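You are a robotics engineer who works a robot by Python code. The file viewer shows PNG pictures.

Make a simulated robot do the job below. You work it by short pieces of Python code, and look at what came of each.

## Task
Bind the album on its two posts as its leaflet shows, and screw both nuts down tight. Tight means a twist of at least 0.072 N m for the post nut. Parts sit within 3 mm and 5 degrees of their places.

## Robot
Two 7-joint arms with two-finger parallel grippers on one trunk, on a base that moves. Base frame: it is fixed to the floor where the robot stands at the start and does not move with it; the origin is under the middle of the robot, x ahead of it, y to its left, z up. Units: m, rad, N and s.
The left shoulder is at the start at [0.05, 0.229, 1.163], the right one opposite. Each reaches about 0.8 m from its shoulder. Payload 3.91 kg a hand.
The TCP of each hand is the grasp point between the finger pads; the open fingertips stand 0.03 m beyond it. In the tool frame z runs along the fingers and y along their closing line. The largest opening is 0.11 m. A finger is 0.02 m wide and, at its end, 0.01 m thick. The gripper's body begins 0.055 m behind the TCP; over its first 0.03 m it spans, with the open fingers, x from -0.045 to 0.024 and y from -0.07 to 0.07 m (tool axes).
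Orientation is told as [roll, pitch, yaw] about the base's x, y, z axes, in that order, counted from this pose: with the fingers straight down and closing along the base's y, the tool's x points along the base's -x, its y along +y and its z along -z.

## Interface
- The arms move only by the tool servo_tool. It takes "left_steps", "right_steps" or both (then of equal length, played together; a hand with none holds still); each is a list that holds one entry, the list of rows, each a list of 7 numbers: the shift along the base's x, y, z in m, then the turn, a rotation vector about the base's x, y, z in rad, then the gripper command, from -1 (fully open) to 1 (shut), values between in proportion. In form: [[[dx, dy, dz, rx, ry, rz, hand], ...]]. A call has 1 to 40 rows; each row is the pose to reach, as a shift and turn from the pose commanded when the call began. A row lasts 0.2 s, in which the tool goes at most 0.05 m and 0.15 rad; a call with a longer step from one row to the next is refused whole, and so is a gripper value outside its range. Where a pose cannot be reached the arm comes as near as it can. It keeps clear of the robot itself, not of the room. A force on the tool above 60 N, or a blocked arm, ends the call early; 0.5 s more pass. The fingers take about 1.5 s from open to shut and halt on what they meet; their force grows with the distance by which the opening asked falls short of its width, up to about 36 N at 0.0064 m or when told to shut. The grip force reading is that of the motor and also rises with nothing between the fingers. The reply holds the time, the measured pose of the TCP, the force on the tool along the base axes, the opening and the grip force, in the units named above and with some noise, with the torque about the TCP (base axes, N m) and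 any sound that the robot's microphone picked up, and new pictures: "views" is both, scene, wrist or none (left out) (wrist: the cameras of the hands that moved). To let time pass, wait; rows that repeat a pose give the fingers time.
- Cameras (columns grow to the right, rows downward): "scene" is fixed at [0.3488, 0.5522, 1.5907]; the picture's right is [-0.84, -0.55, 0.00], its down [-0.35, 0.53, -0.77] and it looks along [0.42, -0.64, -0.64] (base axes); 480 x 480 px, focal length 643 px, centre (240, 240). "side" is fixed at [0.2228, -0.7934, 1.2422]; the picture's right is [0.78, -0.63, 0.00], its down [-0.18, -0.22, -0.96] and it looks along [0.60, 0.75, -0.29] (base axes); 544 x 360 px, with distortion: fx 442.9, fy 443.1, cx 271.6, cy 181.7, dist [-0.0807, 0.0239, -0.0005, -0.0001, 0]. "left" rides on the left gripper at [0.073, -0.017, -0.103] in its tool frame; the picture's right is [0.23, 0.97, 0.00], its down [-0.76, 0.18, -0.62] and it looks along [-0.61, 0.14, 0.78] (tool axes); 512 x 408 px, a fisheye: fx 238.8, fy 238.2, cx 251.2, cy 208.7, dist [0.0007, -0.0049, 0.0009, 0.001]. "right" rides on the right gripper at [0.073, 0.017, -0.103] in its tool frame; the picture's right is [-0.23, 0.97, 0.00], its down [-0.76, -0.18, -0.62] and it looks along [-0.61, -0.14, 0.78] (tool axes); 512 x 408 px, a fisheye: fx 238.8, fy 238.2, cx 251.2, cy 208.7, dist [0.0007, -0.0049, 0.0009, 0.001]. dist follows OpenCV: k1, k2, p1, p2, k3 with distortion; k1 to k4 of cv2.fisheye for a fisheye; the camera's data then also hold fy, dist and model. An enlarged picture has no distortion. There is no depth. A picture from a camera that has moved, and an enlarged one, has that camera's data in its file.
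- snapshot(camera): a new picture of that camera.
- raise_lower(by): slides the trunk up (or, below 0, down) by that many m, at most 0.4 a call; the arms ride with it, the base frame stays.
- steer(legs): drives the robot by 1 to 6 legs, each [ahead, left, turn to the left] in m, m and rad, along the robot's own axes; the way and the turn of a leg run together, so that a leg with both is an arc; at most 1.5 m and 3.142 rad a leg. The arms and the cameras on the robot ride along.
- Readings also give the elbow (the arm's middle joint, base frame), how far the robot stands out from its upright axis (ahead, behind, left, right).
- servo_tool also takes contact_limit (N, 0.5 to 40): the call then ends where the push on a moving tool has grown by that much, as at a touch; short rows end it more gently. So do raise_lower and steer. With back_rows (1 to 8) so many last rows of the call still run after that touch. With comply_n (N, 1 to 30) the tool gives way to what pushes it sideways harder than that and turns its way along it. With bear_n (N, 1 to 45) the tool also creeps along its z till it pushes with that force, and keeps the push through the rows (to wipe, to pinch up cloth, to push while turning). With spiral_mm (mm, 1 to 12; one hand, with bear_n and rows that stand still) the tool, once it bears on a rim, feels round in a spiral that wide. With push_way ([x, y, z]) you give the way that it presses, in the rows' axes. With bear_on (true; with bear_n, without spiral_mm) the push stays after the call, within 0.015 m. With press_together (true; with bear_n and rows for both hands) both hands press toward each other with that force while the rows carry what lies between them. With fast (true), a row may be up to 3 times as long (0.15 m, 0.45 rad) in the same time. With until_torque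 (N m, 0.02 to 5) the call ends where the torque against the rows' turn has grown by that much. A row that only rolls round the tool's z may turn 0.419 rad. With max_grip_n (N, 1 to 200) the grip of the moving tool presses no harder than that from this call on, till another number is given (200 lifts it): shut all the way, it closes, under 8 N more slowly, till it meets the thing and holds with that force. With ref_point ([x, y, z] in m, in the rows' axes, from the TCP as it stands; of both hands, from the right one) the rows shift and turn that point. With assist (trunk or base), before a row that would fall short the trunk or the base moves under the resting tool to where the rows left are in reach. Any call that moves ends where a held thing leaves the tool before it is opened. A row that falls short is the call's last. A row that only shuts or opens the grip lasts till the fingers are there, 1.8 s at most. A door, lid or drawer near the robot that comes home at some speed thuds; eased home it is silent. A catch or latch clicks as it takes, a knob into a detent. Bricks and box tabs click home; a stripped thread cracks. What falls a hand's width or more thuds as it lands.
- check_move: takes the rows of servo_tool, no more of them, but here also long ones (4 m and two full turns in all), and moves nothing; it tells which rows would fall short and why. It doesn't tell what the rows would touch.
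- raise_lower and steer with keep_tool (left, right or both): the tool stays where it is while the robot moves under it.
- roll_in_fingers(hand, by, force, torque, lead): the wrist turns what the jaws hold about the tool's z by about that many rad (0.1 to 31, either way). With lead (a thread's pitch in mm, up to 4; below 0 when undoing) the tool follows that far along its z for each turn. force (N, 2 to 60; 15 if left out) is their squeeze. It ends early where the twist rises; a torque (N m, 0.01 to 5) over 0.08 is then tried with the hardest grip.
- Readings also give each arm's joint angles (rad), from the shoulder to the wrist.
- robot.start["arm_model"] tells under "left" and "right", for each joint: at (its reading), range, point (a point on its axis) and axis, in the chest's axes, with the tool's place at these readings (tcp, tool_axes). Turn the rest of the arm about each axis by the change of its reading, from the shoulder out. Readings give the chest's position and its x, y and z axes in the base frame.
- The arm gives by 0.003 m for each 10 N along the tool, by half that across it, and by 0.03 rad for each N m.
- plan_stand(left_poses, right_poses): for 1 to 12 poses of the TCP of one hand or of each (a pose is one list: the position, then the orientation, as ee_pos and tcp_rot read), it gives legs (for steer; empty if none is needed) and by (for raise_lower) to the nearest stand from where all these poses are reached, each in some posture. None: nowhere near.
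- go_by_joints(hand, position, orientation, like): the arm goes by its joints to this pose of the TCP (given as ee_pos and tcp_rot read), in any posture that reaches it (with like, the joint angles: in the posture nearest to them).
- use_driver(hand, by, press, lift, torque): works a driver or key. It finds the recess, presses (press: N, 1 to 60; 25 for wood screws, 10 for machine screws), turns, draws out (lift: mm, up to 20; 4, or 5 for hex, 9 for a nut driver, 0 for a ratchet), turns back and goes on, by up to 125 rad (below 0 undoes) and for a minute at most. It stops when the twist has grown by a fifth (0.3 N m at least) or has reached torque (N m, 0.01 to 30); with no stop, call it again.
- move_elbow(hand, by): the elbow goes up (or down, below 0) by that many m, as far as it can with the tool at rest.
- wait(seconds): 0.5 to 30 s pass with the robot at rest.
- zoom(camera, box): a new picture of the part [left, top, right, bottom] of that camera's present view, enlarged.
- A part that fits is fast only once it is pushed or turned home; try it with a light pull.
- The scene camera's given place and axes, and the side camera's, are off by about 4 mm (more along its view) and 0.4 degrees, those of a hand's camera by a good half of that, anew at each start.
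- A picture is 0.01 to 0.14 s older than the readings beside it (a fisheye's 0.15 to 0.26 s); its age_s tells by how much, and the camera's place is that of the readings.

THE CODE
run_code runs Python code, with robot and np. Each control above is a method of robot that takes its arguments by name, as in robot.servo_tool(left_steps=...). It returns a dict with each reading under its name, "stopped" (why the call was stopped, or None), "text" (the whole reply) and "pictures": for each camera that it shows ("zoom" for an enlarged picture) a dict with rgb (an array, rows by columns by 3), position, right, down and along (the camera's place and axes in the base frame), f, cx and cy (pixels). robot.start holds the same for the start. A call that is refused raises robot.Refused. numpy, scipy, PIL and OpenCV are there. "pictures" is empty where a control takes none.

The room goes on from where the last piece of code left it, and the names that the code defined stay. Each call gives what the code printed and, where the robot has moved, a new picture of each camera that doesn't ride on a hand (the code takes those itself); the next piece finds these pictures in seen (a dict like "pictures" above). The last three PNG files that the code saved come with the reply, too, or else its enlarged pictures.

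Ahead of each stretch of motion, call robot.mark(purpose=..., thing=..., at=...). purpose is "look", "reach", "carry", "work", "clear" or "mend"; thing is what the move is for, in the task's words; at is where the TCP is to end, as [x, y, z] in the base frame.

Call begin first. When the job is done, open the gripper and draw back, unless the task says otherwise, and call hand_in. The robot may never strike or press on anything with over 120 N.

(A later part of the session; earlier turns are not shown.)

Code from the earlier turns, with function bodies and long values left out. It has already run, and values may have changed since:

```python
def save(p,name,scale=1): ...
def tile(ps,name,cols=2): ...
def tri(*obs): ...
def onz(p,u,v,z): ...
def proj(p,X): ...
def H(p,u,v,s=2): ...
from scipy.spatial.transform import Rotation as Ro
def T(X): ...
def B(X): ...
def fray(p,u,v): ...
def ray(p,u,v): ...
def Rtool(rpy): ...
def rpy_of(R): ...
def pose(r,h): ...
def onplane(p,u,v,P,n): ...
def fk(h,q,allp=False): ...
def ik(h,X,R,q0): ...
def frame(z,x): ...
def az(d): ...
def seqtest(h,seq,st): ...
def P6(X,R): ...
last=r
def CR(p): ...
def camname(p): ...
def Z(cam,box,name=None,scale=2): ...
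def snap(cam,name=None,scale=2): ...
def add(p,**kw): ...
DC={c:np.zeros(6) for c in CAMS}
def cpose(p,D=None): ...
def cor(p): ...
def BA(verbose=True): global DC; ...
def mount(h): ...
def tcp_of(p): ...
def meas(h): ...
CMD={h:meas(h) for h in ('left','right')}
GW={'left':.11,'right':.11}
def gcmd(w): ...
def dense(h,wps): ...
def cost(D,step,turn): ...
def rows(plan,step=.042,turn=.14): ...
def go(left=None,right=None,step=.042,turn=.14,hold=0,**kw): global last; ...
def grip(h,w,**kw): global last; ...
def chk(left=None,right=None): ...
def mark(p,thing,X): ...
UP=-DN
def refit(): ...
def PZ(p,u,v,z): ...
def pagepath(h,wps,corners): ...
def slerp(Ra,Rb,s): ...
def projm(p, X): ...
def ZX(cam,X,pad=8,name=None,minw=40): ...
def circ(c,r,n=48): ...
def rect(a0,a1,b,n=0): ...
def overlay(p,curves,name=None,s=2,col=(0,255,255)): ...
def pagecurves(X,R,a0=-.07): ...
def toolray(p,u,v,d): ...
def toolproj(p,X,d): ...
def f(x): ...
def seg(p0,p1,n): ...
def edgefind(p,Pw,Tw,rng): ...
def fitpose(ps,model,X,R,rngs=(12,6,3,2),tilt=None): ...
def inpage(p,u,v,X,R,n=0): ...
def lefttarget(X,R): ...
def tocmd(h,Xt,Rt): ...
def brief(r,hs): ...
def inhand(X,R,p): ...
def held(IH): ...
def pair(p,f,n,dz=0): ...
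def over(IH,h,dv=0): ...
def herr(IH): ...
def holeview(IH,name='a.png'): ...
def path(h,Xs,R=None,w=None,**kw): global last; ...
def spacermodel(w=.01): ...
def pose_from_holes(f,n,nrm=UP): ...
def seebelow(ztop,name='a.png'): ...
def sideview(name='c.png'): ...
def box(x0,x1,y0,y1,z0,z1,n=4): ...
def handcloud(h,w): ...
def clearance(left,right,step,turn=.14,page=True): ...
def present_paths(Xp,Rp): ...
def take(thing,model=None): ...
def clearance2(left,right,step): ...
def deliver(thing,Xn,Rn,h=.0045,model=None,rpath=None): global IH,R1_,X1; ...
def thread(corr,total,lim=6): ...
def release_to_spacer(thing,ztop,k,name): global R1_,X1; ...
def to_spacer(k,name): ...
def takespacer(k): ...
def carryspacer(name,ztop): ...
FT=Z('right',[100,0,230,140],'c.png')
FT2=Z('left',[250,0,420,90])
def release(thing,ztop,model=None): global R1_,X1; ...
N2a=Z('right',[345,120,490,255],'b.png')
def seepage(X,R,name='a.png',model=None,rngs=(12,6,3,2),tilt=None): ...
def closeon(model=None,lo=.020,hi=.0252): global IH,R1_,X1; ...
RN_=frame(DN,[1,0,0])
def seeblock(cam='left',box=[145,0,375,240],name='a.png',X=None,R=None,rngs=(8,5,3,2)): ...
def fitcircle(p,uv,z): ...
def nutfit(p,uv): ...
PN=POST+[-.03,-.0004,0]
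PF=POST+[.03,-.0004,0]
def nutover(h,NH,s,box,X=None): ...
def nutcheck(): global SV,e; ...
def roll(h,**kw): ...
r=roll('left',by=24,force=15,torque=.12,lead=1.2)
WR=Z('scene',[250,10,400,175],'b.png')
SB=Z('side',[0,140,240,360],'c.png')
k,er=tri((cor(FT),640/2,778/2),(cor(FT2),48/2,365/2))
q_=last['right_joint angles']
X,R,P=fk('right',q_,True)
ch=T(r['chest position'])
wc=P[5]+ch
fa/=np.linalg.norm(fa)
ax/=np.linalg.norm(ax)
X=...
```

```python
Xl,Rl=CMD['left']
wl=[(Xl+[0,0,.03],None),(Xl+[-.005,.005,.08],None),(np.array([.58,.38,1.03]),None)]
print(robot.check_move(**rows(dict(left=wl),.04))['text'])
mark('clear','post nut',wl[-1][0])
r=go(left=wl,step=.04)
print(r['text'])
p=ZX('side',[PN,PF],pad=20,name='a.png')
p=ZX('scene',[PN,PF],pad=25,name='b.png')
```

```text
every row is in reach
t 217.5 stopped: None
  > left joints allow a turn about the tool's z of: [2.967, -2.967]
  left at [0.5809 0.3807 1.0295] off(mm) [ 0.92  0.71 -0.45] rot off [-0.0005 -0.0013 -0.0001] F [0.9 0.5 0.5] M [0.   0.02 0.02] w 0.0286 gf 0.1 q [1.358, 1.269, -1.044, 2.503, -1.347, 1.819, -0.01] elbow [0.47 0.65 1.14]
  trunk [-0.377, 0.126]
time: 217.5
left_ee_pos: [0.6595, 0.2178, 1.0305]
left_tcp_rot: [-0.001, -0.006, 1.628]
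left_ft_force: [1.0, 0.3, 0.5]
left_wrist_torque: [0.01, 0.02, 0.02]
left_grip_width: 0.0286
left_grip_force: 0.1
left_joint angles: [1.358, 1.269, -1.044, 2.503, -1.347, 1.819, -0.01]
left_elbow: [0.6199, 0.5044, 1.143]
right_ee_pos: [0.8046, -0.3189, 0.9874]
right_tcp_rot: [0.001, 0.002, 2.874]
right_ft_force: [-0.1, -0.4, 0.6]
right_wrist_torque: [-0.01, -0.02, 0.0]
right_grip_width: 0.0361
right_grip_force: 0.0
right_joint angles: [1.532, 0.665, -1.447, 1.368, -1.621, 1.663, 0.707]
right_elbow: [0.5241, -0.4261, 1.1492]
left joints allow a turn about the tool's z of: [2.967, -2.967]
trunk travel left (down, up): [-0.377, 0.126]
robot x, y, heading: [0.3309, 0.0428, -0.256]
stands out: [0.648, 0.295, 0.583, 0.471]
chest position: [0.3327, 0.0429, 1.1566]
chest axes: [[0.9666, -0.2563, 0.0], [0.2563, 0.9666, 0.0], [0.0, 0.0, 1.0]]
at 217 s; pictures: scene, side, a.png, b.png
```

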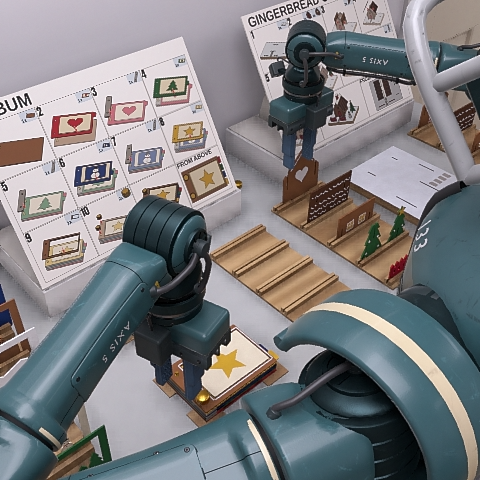

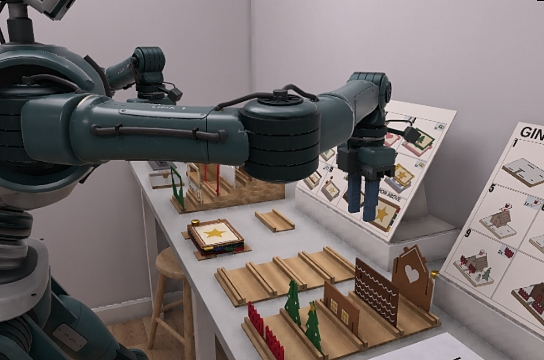

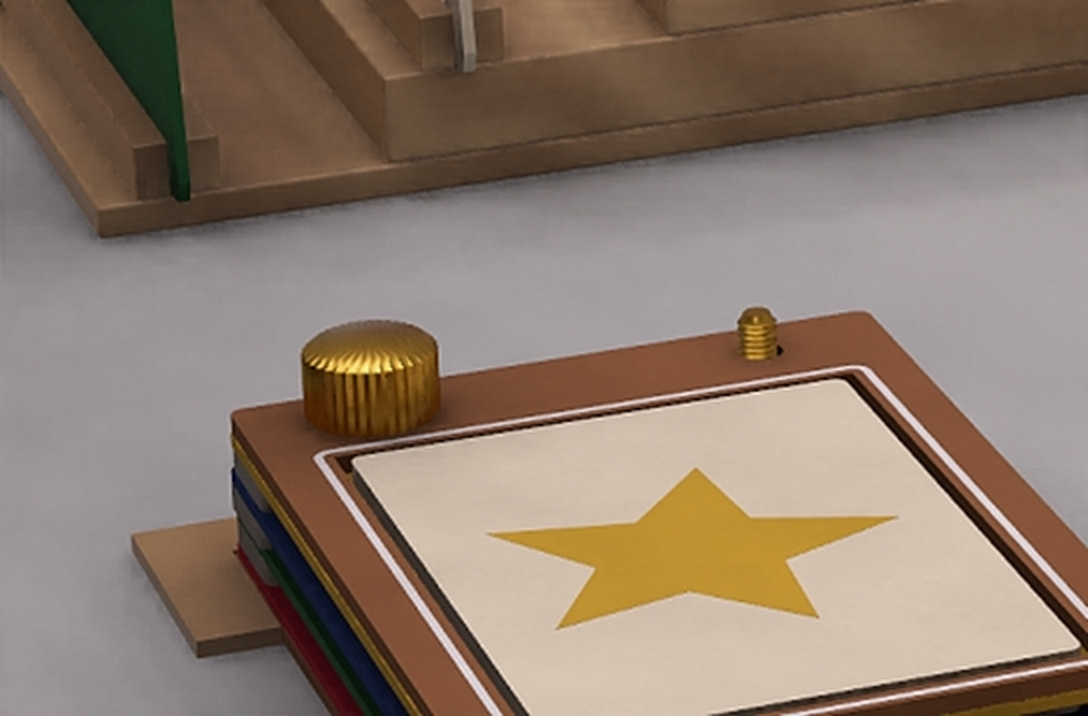

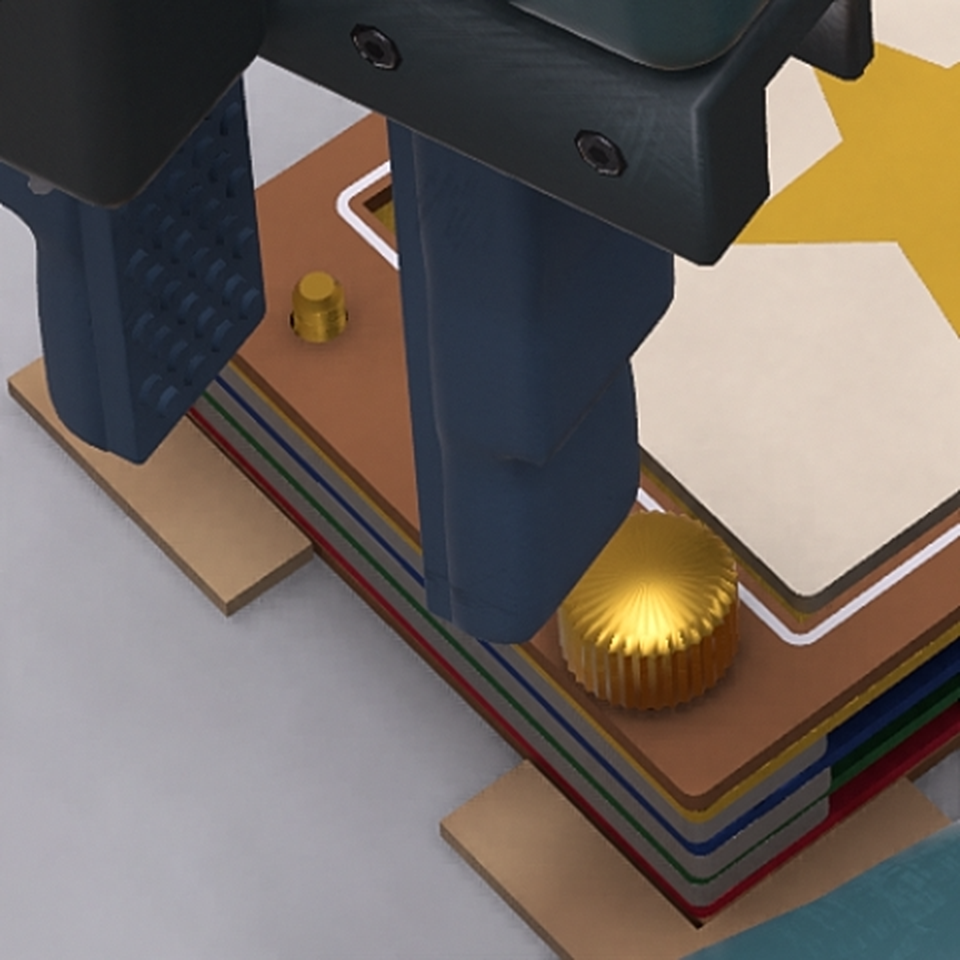

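```python
mark('reach','second post nut',CMD['right'][0])
r=robot.steer(legs=[[0.048,-0.015,0.35]],keep_tool='right')
print(r['text'])
for h in('left','right'): CMD[h]=meas(h);print(CMD[h])
p=snap('right','a.png')
```

```text
time: 223.1
left_ee_pos: [0.6306, 0.2897, 1.0313]
left_tcp_rot: [0.001, -0.006, 1.938]
left_ft_force: [0.5, 0.4, 0.0]
left_wrist_torque: [0.01, 0.0, -0.02]
left_grip_width: 0.0286
left_grip_force: 0.1
left_joint angles: [1.358, 1.267, -1.044, 2.501, -1.347, 1.82, -0.009]
left_elbow: [0.5084, 0.552, 1.1414]
right_ee_pos: [0.8051, -0.3185, 0.9875]
right_tcp_rot: [-0.004, 0.003, 2.874]
right_ft_force: [0.5, 0.3, 0.1]
right_wrist_torque: [-0.01, -0.04, 0.0]
right_grip_width: 0.0361
right_grip_force: 0.1
right_joint angles: [1.47, 1.285, -1.389, 1.902, -1.571, 1.658, 0.932]
right_elbow: [0.558, -0.4873, 1.1493]
trunk travel left (down, up): [-0.378, 0.125]
robot x, y, heading: [0.378, 0.0252, 0.055]
stands out: [0.503, 0.295, 0.582, 0.584]
chest position: [0.3745, 0.0247, 1.1577]
chest axes: [[0.9987, 0.0515, 0.0], [-0.0515, 0.9987, 0.0], [0.0, 0.0, 1.0]]
stops so far: 1
stopped in leg 1: the robot was blocked (the scanner: something stands in the base's way); the commanded pose is now the measured one
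(array([0.5337, 0.4453, 1.0299]), array([[ 0.5884, -0.8085, -0.0046],
       [-0.8085, -0.5884,  0.0062],
       [-0.0077,  0.0001, -1.    ]]))
(array([ 0.8597, -0.0975,  0.9867]), array([[ 1.    , -0.0022,  0.0031],
       [-0.0022, -1.    ,  0.0039],
       [ 0.003 , -0.0039, -1.    ]]))
at 223 s; pictures: scene, side, a.png
```

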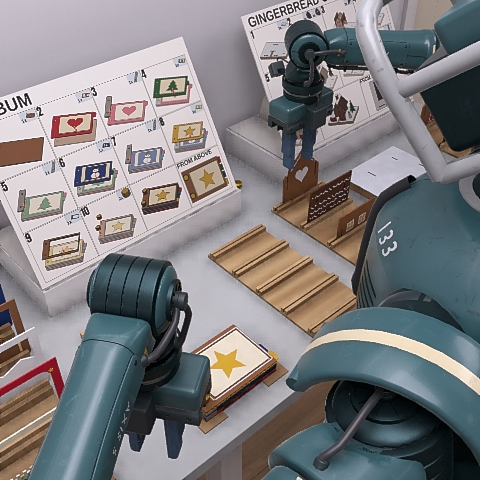

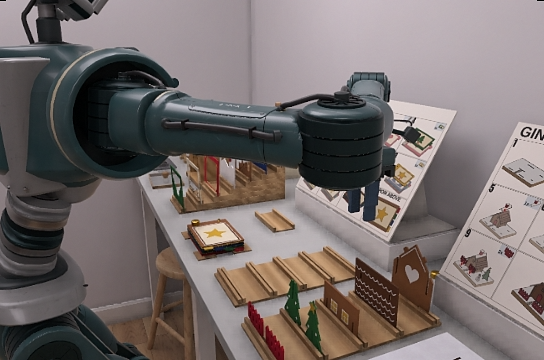

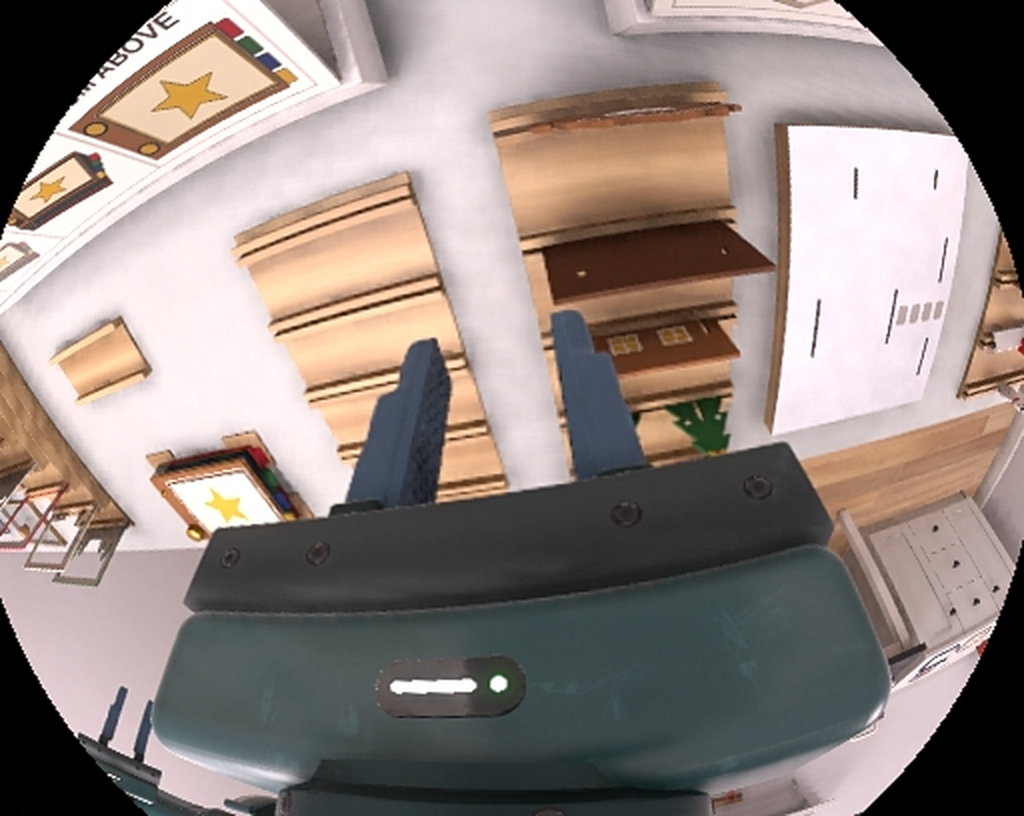

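```python
print(T([0.378,0.0252,0]))
N2=np.array([1.040,-0.118,0.831])
w=[(np.array([.93,-.116,.975]),RN_),(np.array([1.0,-.12,.935]),RN_),(np.array([1.034,-.119,.88]),RN_),(N2,RN_)]
r=robot.check_move(**rows(dict(right=w),.02));print(r['text'])
for X in ([1.04,-.118,.87],[1.045,-.118,.83],[1.05,-.118,.83],[1.06,-.118,.83]):
    r=robot.check_move(**rows(dict(right=w[:2]+[(np.array(X),RN_)]),.02));print(X,r['text'])
```

```text
[0.3586 0.1222 0.    ]
every row is in reach
[1.04, -0.118, 0.87] every row is in reach
[1.045, -0.118, 0.83] every row is in reach
[1.05, -0.118, 0.83] every row is in reach
[1.06, -0.118, 0.83] every row is in reach
at 223 s; pictures: scene, side
```

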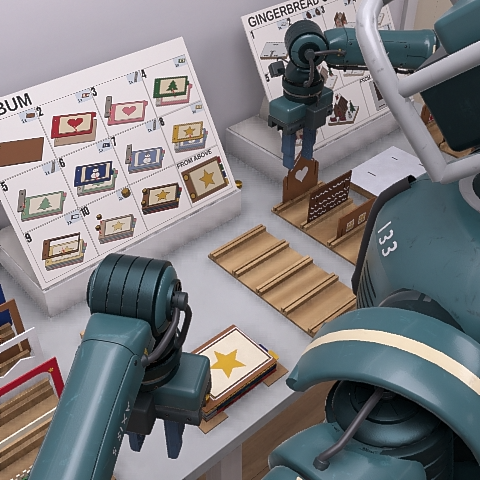

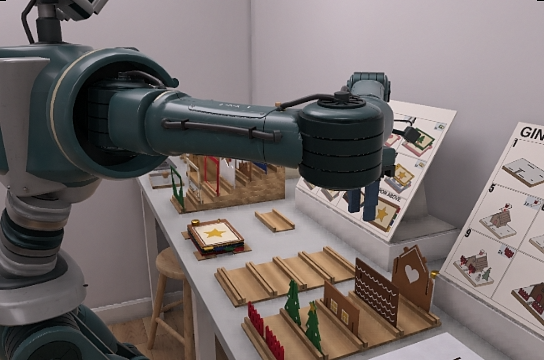

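```python
mark('reach','second post nut',N2)
r=go(right=[(np.array([.93,-.114,.975]),RN_),(np.array([1.0,-.12,.93]),RN_)],step=.025,hold=1)
print(r['chest position'] if 'chest position' in r else '')
p=snap('right','a.png');print(projm(p,[[1.04,-.1165,.808]]))
pz=ZX('right',[[1.04,-.1165,.808]],pad=35,name='b.png')
ps=Z('scene',[180,20,380,220],'c.png')
```

```text
t 225.1 stopped: None
  > right joints allow a turn about the tool's z of: [2.443, -3.491]
  > stops so far: 1
  right at [ 0.9988 -0.1213  0.9306] off(mm) [-1.15 -1.26  0.56] rot off [ 0.0001 -0.002  -0.0008] F [-0.   0.8  0.6] M [-0.03  0.04  0.01] w 0.0361 gf 0.1 q [1.4, 0.963, -1.41, 1.178, -1.667, 1.55, 0.524] elbow [ 0.73 -0.26  1.13]
  trunk [-0.378, 0.125]
[0.3744, 0.0247, 1.1577]
[[236.1101  90.0423]]
at 225 s; pictures: scene, side, a.png, b.png, c.png
```

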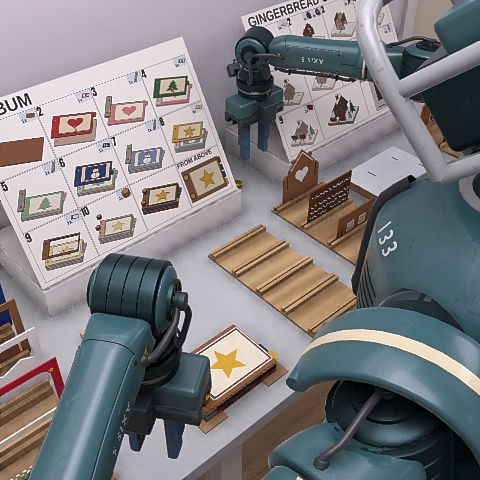

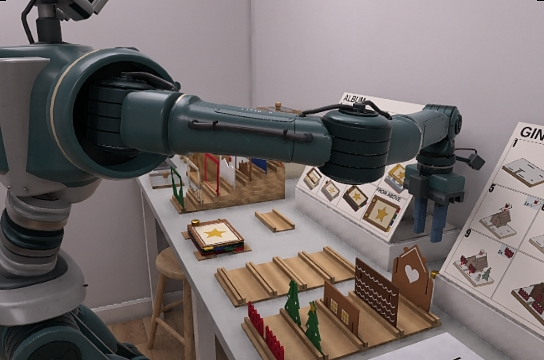

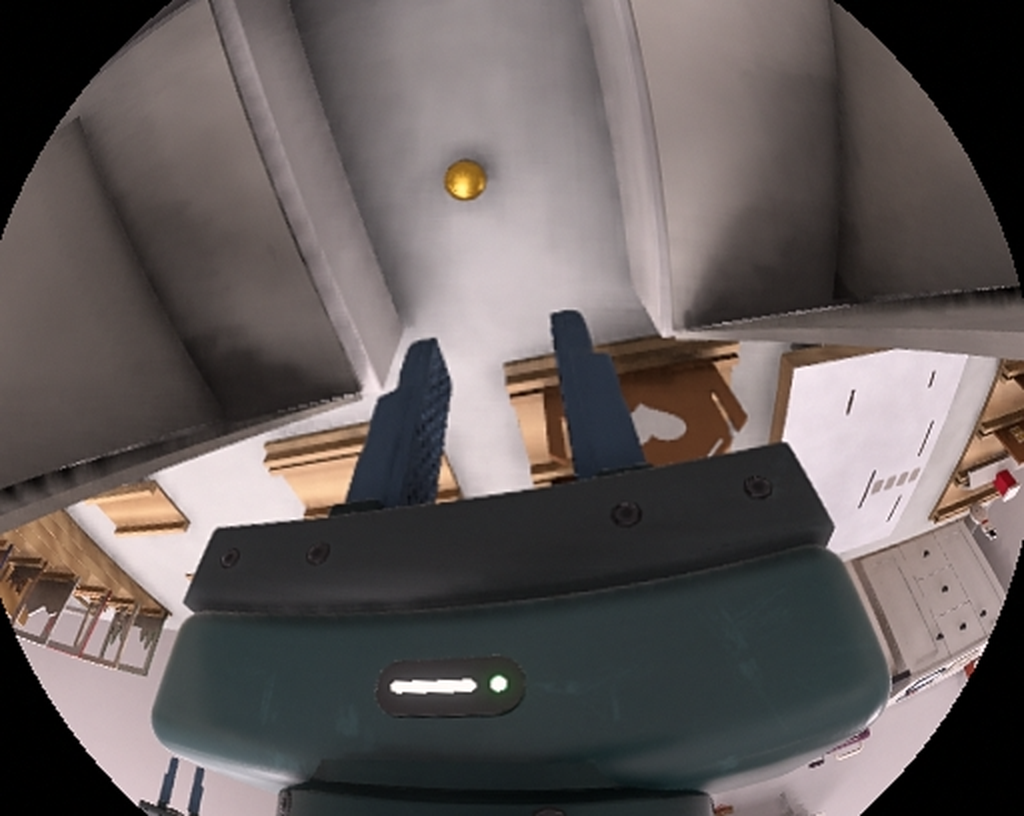

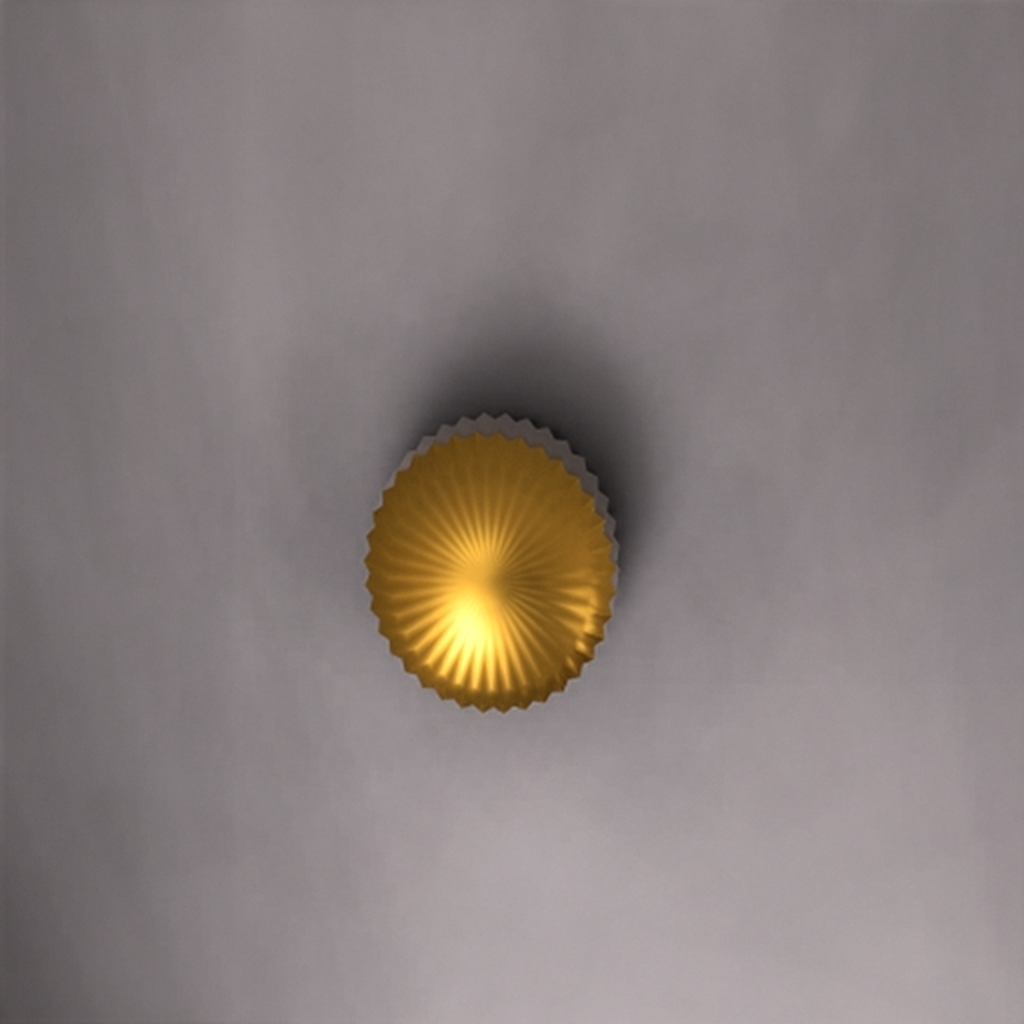

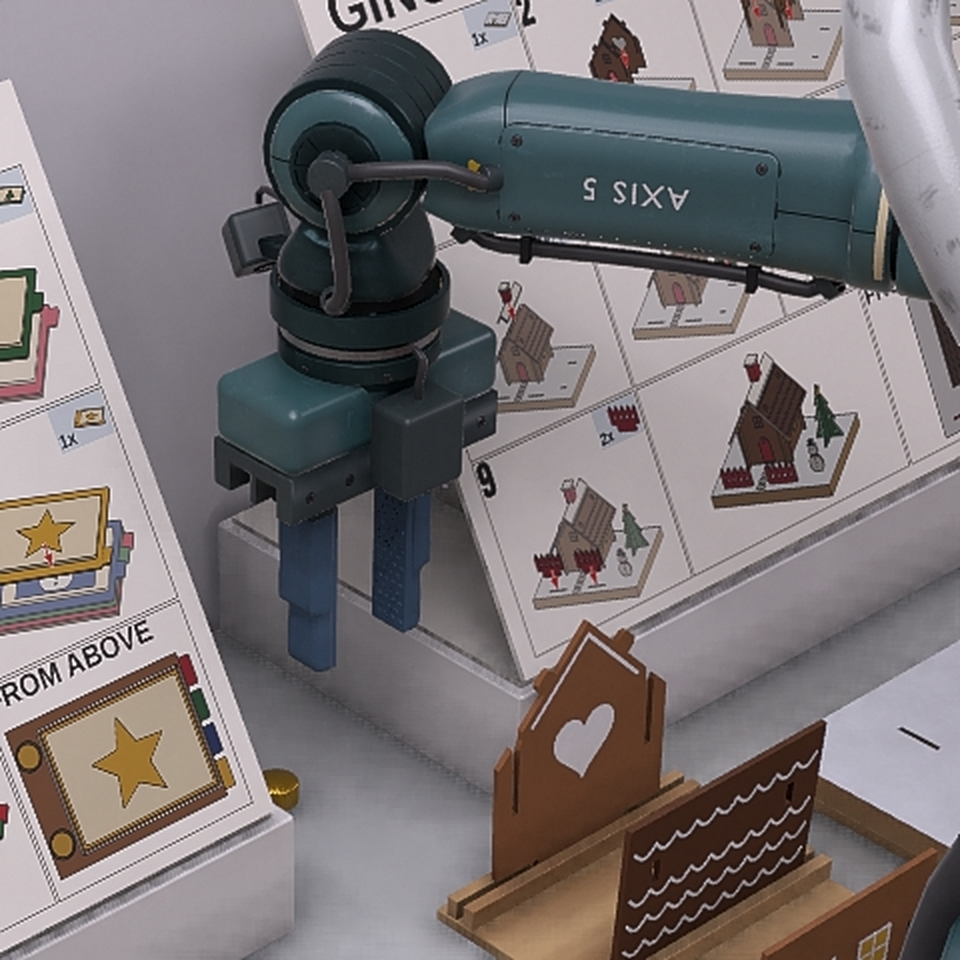

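```python
print(PZ(pz,489,582,.807),PZ(pz,487,577,.809))
for nm,uv,z in [('L base top',(385,395),.855),('L base top far',(240,0),.855),('L base foot',(403,330),.797),('L base foot far',(293,0),.797),('R base top',(658,335),.855),('R top far',(615,0),.855),('R foot',(632,285),.797),('R foot far',(586,0),.797),('L board foot',(362,395),.86),('R board foot',(672,332),.86)]:
    print(nm,PZ(p,*uv,z))
c=PZ(pz,489,582,.807)
overlay(pz,[circ(c,.01),circ(c-[0,0,.01],.01)],'b.png');
overlay(p,[np.linspace([.965,-.05,.865],[1.06,-.05,1.024],20),np.linspace([.965,-.196,.865],[1.06,-.196,1.024],20)],'a.png');
```

```text
[ 1.0397 -0.1129  0.807 ] [ 1.0404 -0.1131  0.809 ]
L base top [ 0.9611 -0.055   0.855 ]
L base top far [ 1.1504 -0.0564  0.855 ]
L base foot [ 0.9653 -0.0554  0.797 ]
L base foot far [ 1.1595 -0.0567  0.797 ]
R base top [ 0.9651 -0.1847  0.855 ]
R top far [ 1.1066 -0.1863  0.855 ]
R foot [ 0.9645 -0.1865  0.797 ]
R foot far [ 1.1179 -0.1879  0.797 ]
L board foot [ 0.9669 -0.0464  0.86  ]
R board foot [ 0.9684 -0.1899  0.86  ]
at 225 s; pictures: b.png, a.png
```

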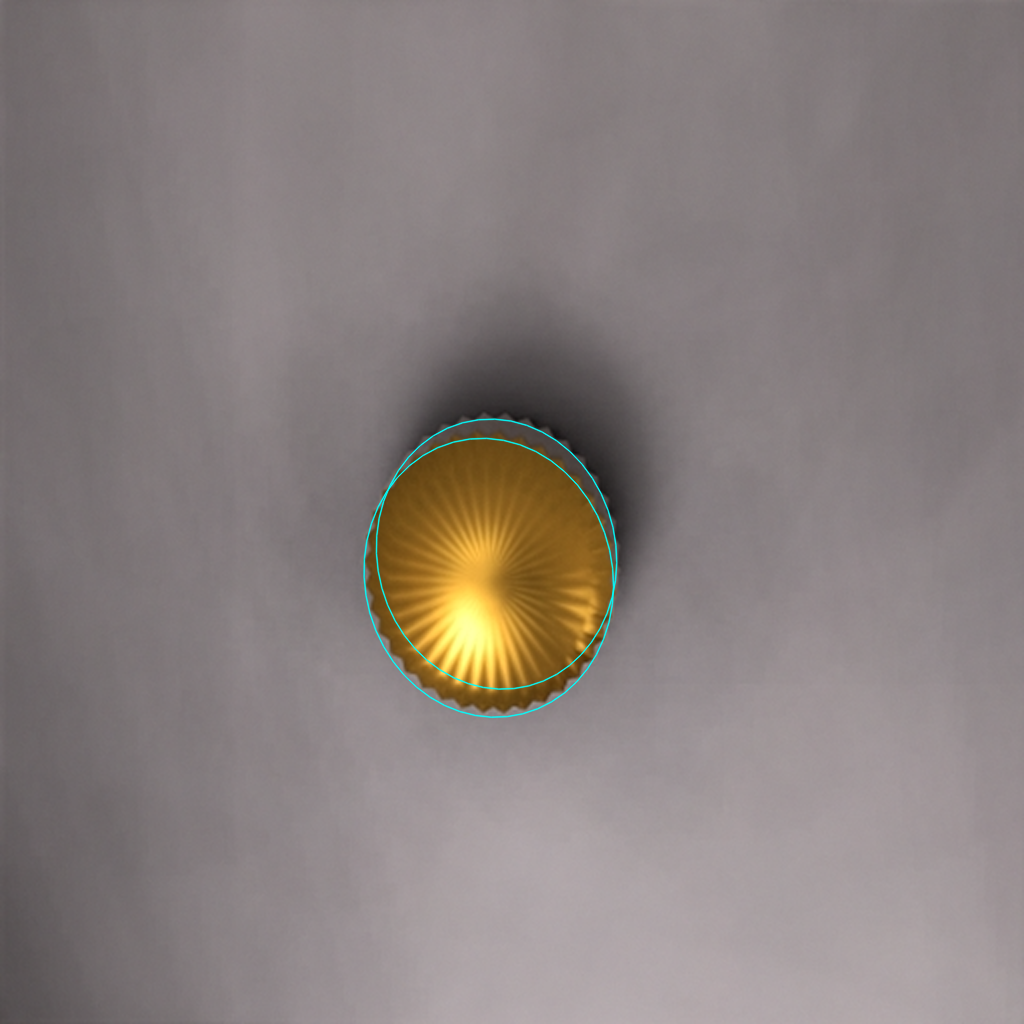

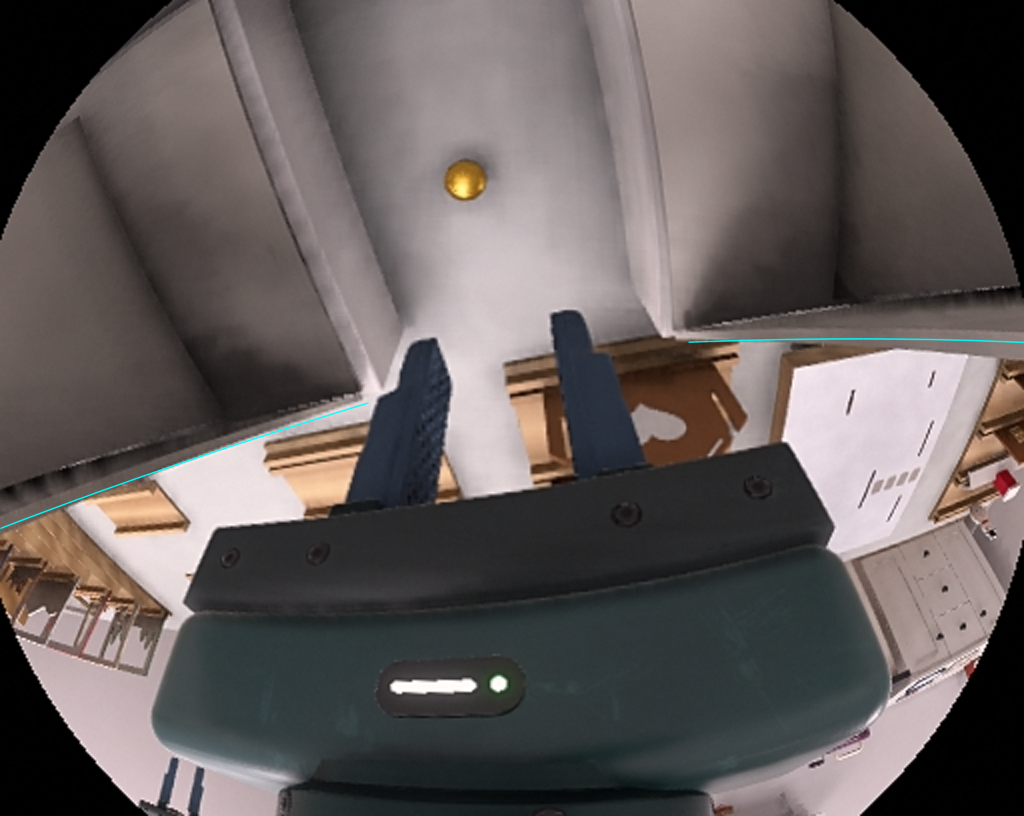

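```python
r=go(right=[(np.array([1.028,-.117,.895]),RN_),(np.array([1.0415,-.1145,.852]),RN_)],step=.015,contact_limit=4,hold=1)
print(r['chest position'])
p=snap('right','a.png')
Xm,Rm=tcp_of(p)
pz=ZX('right',[[1.04,-.113,.808],Xm+Rm@[0,.03,.03],Xm+Rm@[0,-.03,.03]],pad=25,name='b.png')
ps=Z('scene',[160,40,360,240],'c.png')
```

```text
t 229.1 stopped: None
  > right joints allow a turn about the tool's z of: [2.618, -3.316]
  > stops so far: 1
  right at [ 1.0405 -0.1139  0.8512] off(mm) [-0.98  0.65 -0.76] rot off [ 0.0012 -0.0025 -0.0004] F [0.6 0.4 0.5] M [0.03 0.05 0.  ] w 0.0361 gf 0.1 q [1.299, 0.74, -1.424, 0.77, -1.682, 1.398, 0.339] elbow [ 0.76 -0.19  1.1 ]
  trunk [-0.378, 0.125]
[0.3746, 0.0247, 1.1577]
at 229 s; pictures: scene, side, a.png, b.png, c.png
```

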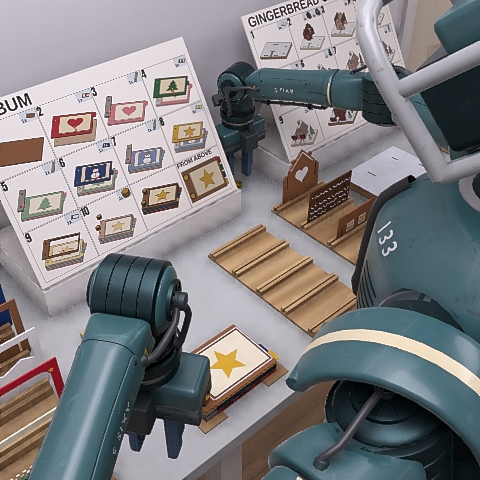

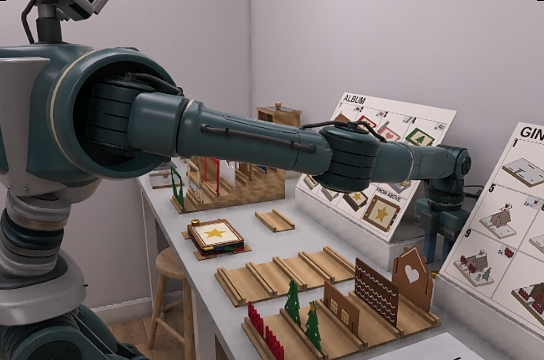

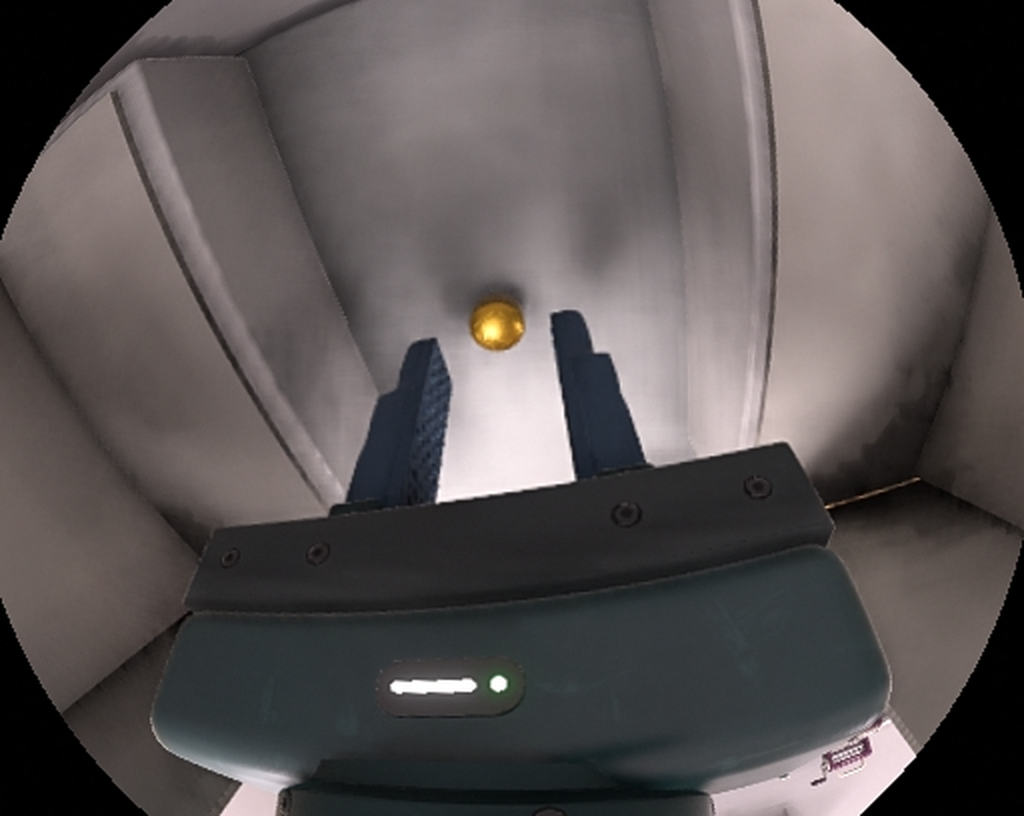

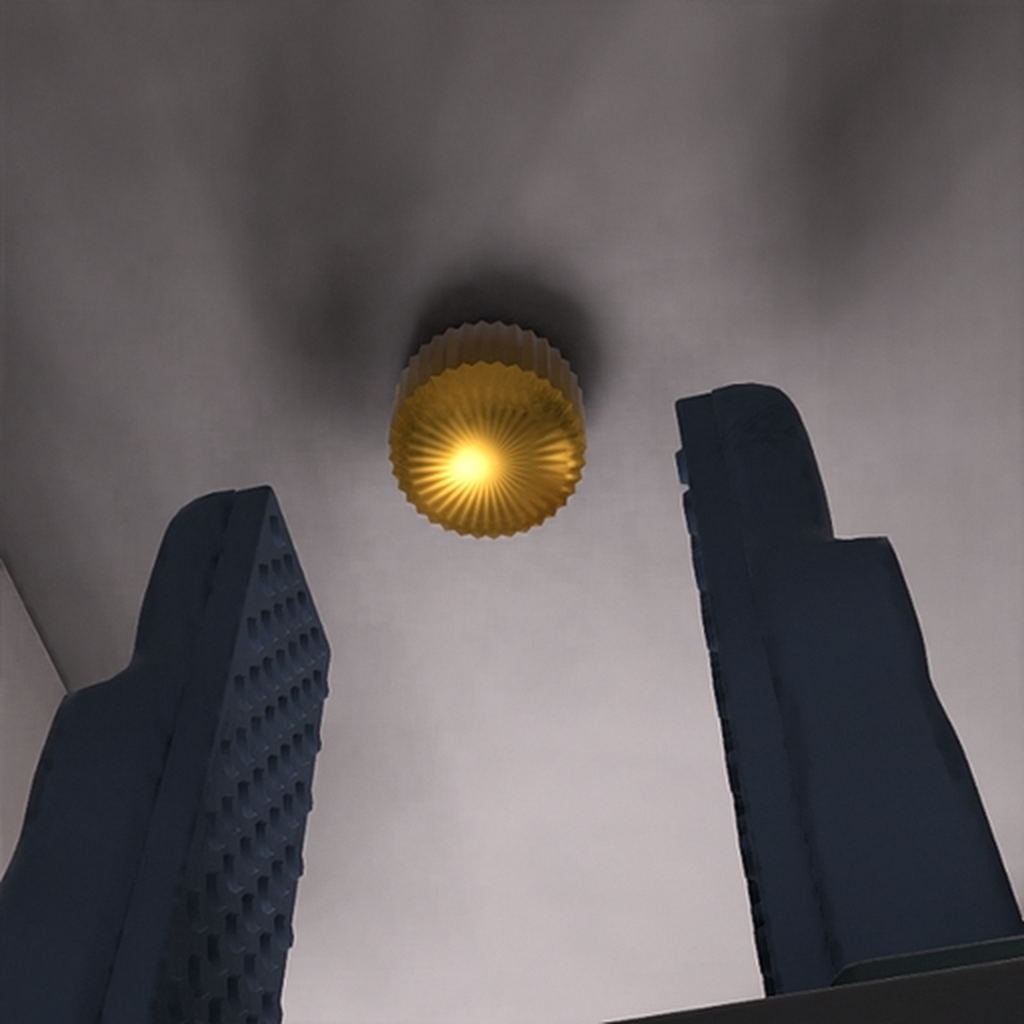

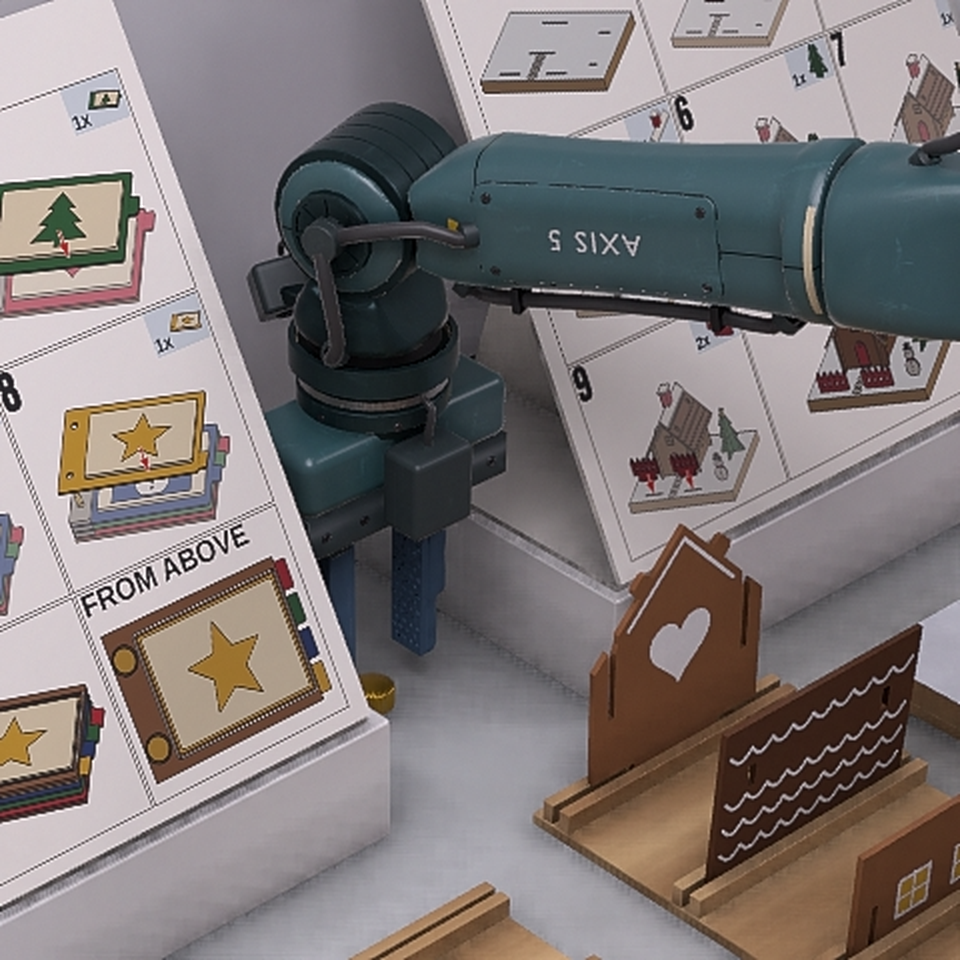

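```python
Xm,Rm=tcp_of(pz)
for zz in (.030,.0315,.033):
    print(zz,[ (Rm.T@(PZ(pz,*uv,Xm[2]-zz)-Xm)*1e3).round(2) for uv in [(270,486),(330,652),(676,402)]])
rim=nutfit(pz,[(388,447),(587,447),(490,539),(487,360),(417,387),(558,512),(417,512),(558,387)]);print(rim,Rm.T@(rim-Xm))
for z in(.805,.807,.809):print(PZ(pz,487.5,449,z))
print(DC)
overlay(pz,[circ(rim,.01),circ(rim-[0,0,.01],.01)],'b.png');
```

```text
0.03 [array([  8.6 , -20.18,  30.05]), array([-10.31, -20.12,  30.  ]), array([ 8.51, 17.46, 30.  ])]
0.0315 [array([  7.84, -20.6 ,  31.55]), array([-11.28, -20.53,  31.5 ]), array([ 7.75, 17.46, 31.5 ])]
0.033 [array([  7.09, -21.01,  33.04]), array([-12.24, -20.95,  32.99]), array([ 6.99, 17.46, 33.  ])]
[ 1.04   -0.1118  0.8055] [-0.0007 -0.002   0.0458]
[ 1.0401 -0.1119  0.805 ]
[ 1.0412 -0.1121  0.807 ]
[ 1.0422 -0.1124  0.809 ]
{'scene': array([-0.0077, -0.0001,  0.0031, -0.0023, -0.0006,  0.0023]), 'side': array([ 0.0014,  0.0024, -0.0036,  0.0012, -0.0026,  0.002 ]), 'left': array([ 0.0021, -0.0007,  0.0017,  0.0002,  0.0003, -0.0012]), 'right': array([-0.0008, -0.0012, -0.0051, -0.0002,  0.0051, -0.0014])}
at 229 s; pictures: b.png
```

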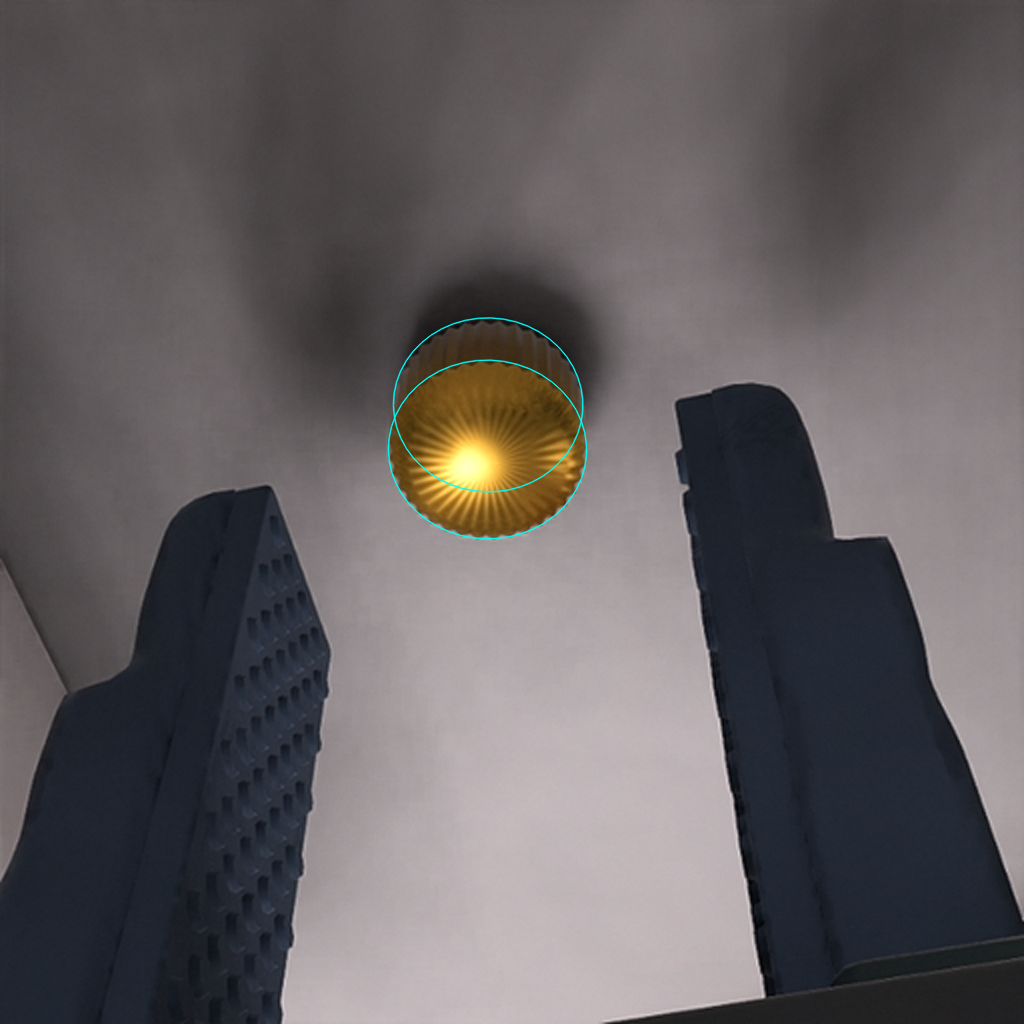

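```python
Xl,Rl=meas('left')
pl=ZX('left',[Xl+Rl@[0,.025,.03],Xl+Rl@[0,-.025,.03]],pad=25,name='a.png')
pz2=ZX('right',[Xm+Rm@[0,.025,.03],Xm+Rm@[0,-.025,.03]],pad=25,name='b.png')
ps=ZX('side',[[1.04,-.114,.80],[1.04,-.114,.84]],pad=12,name='c.png')
```

```text
at 229 s; pictures: a.png, b.png, c.png
```

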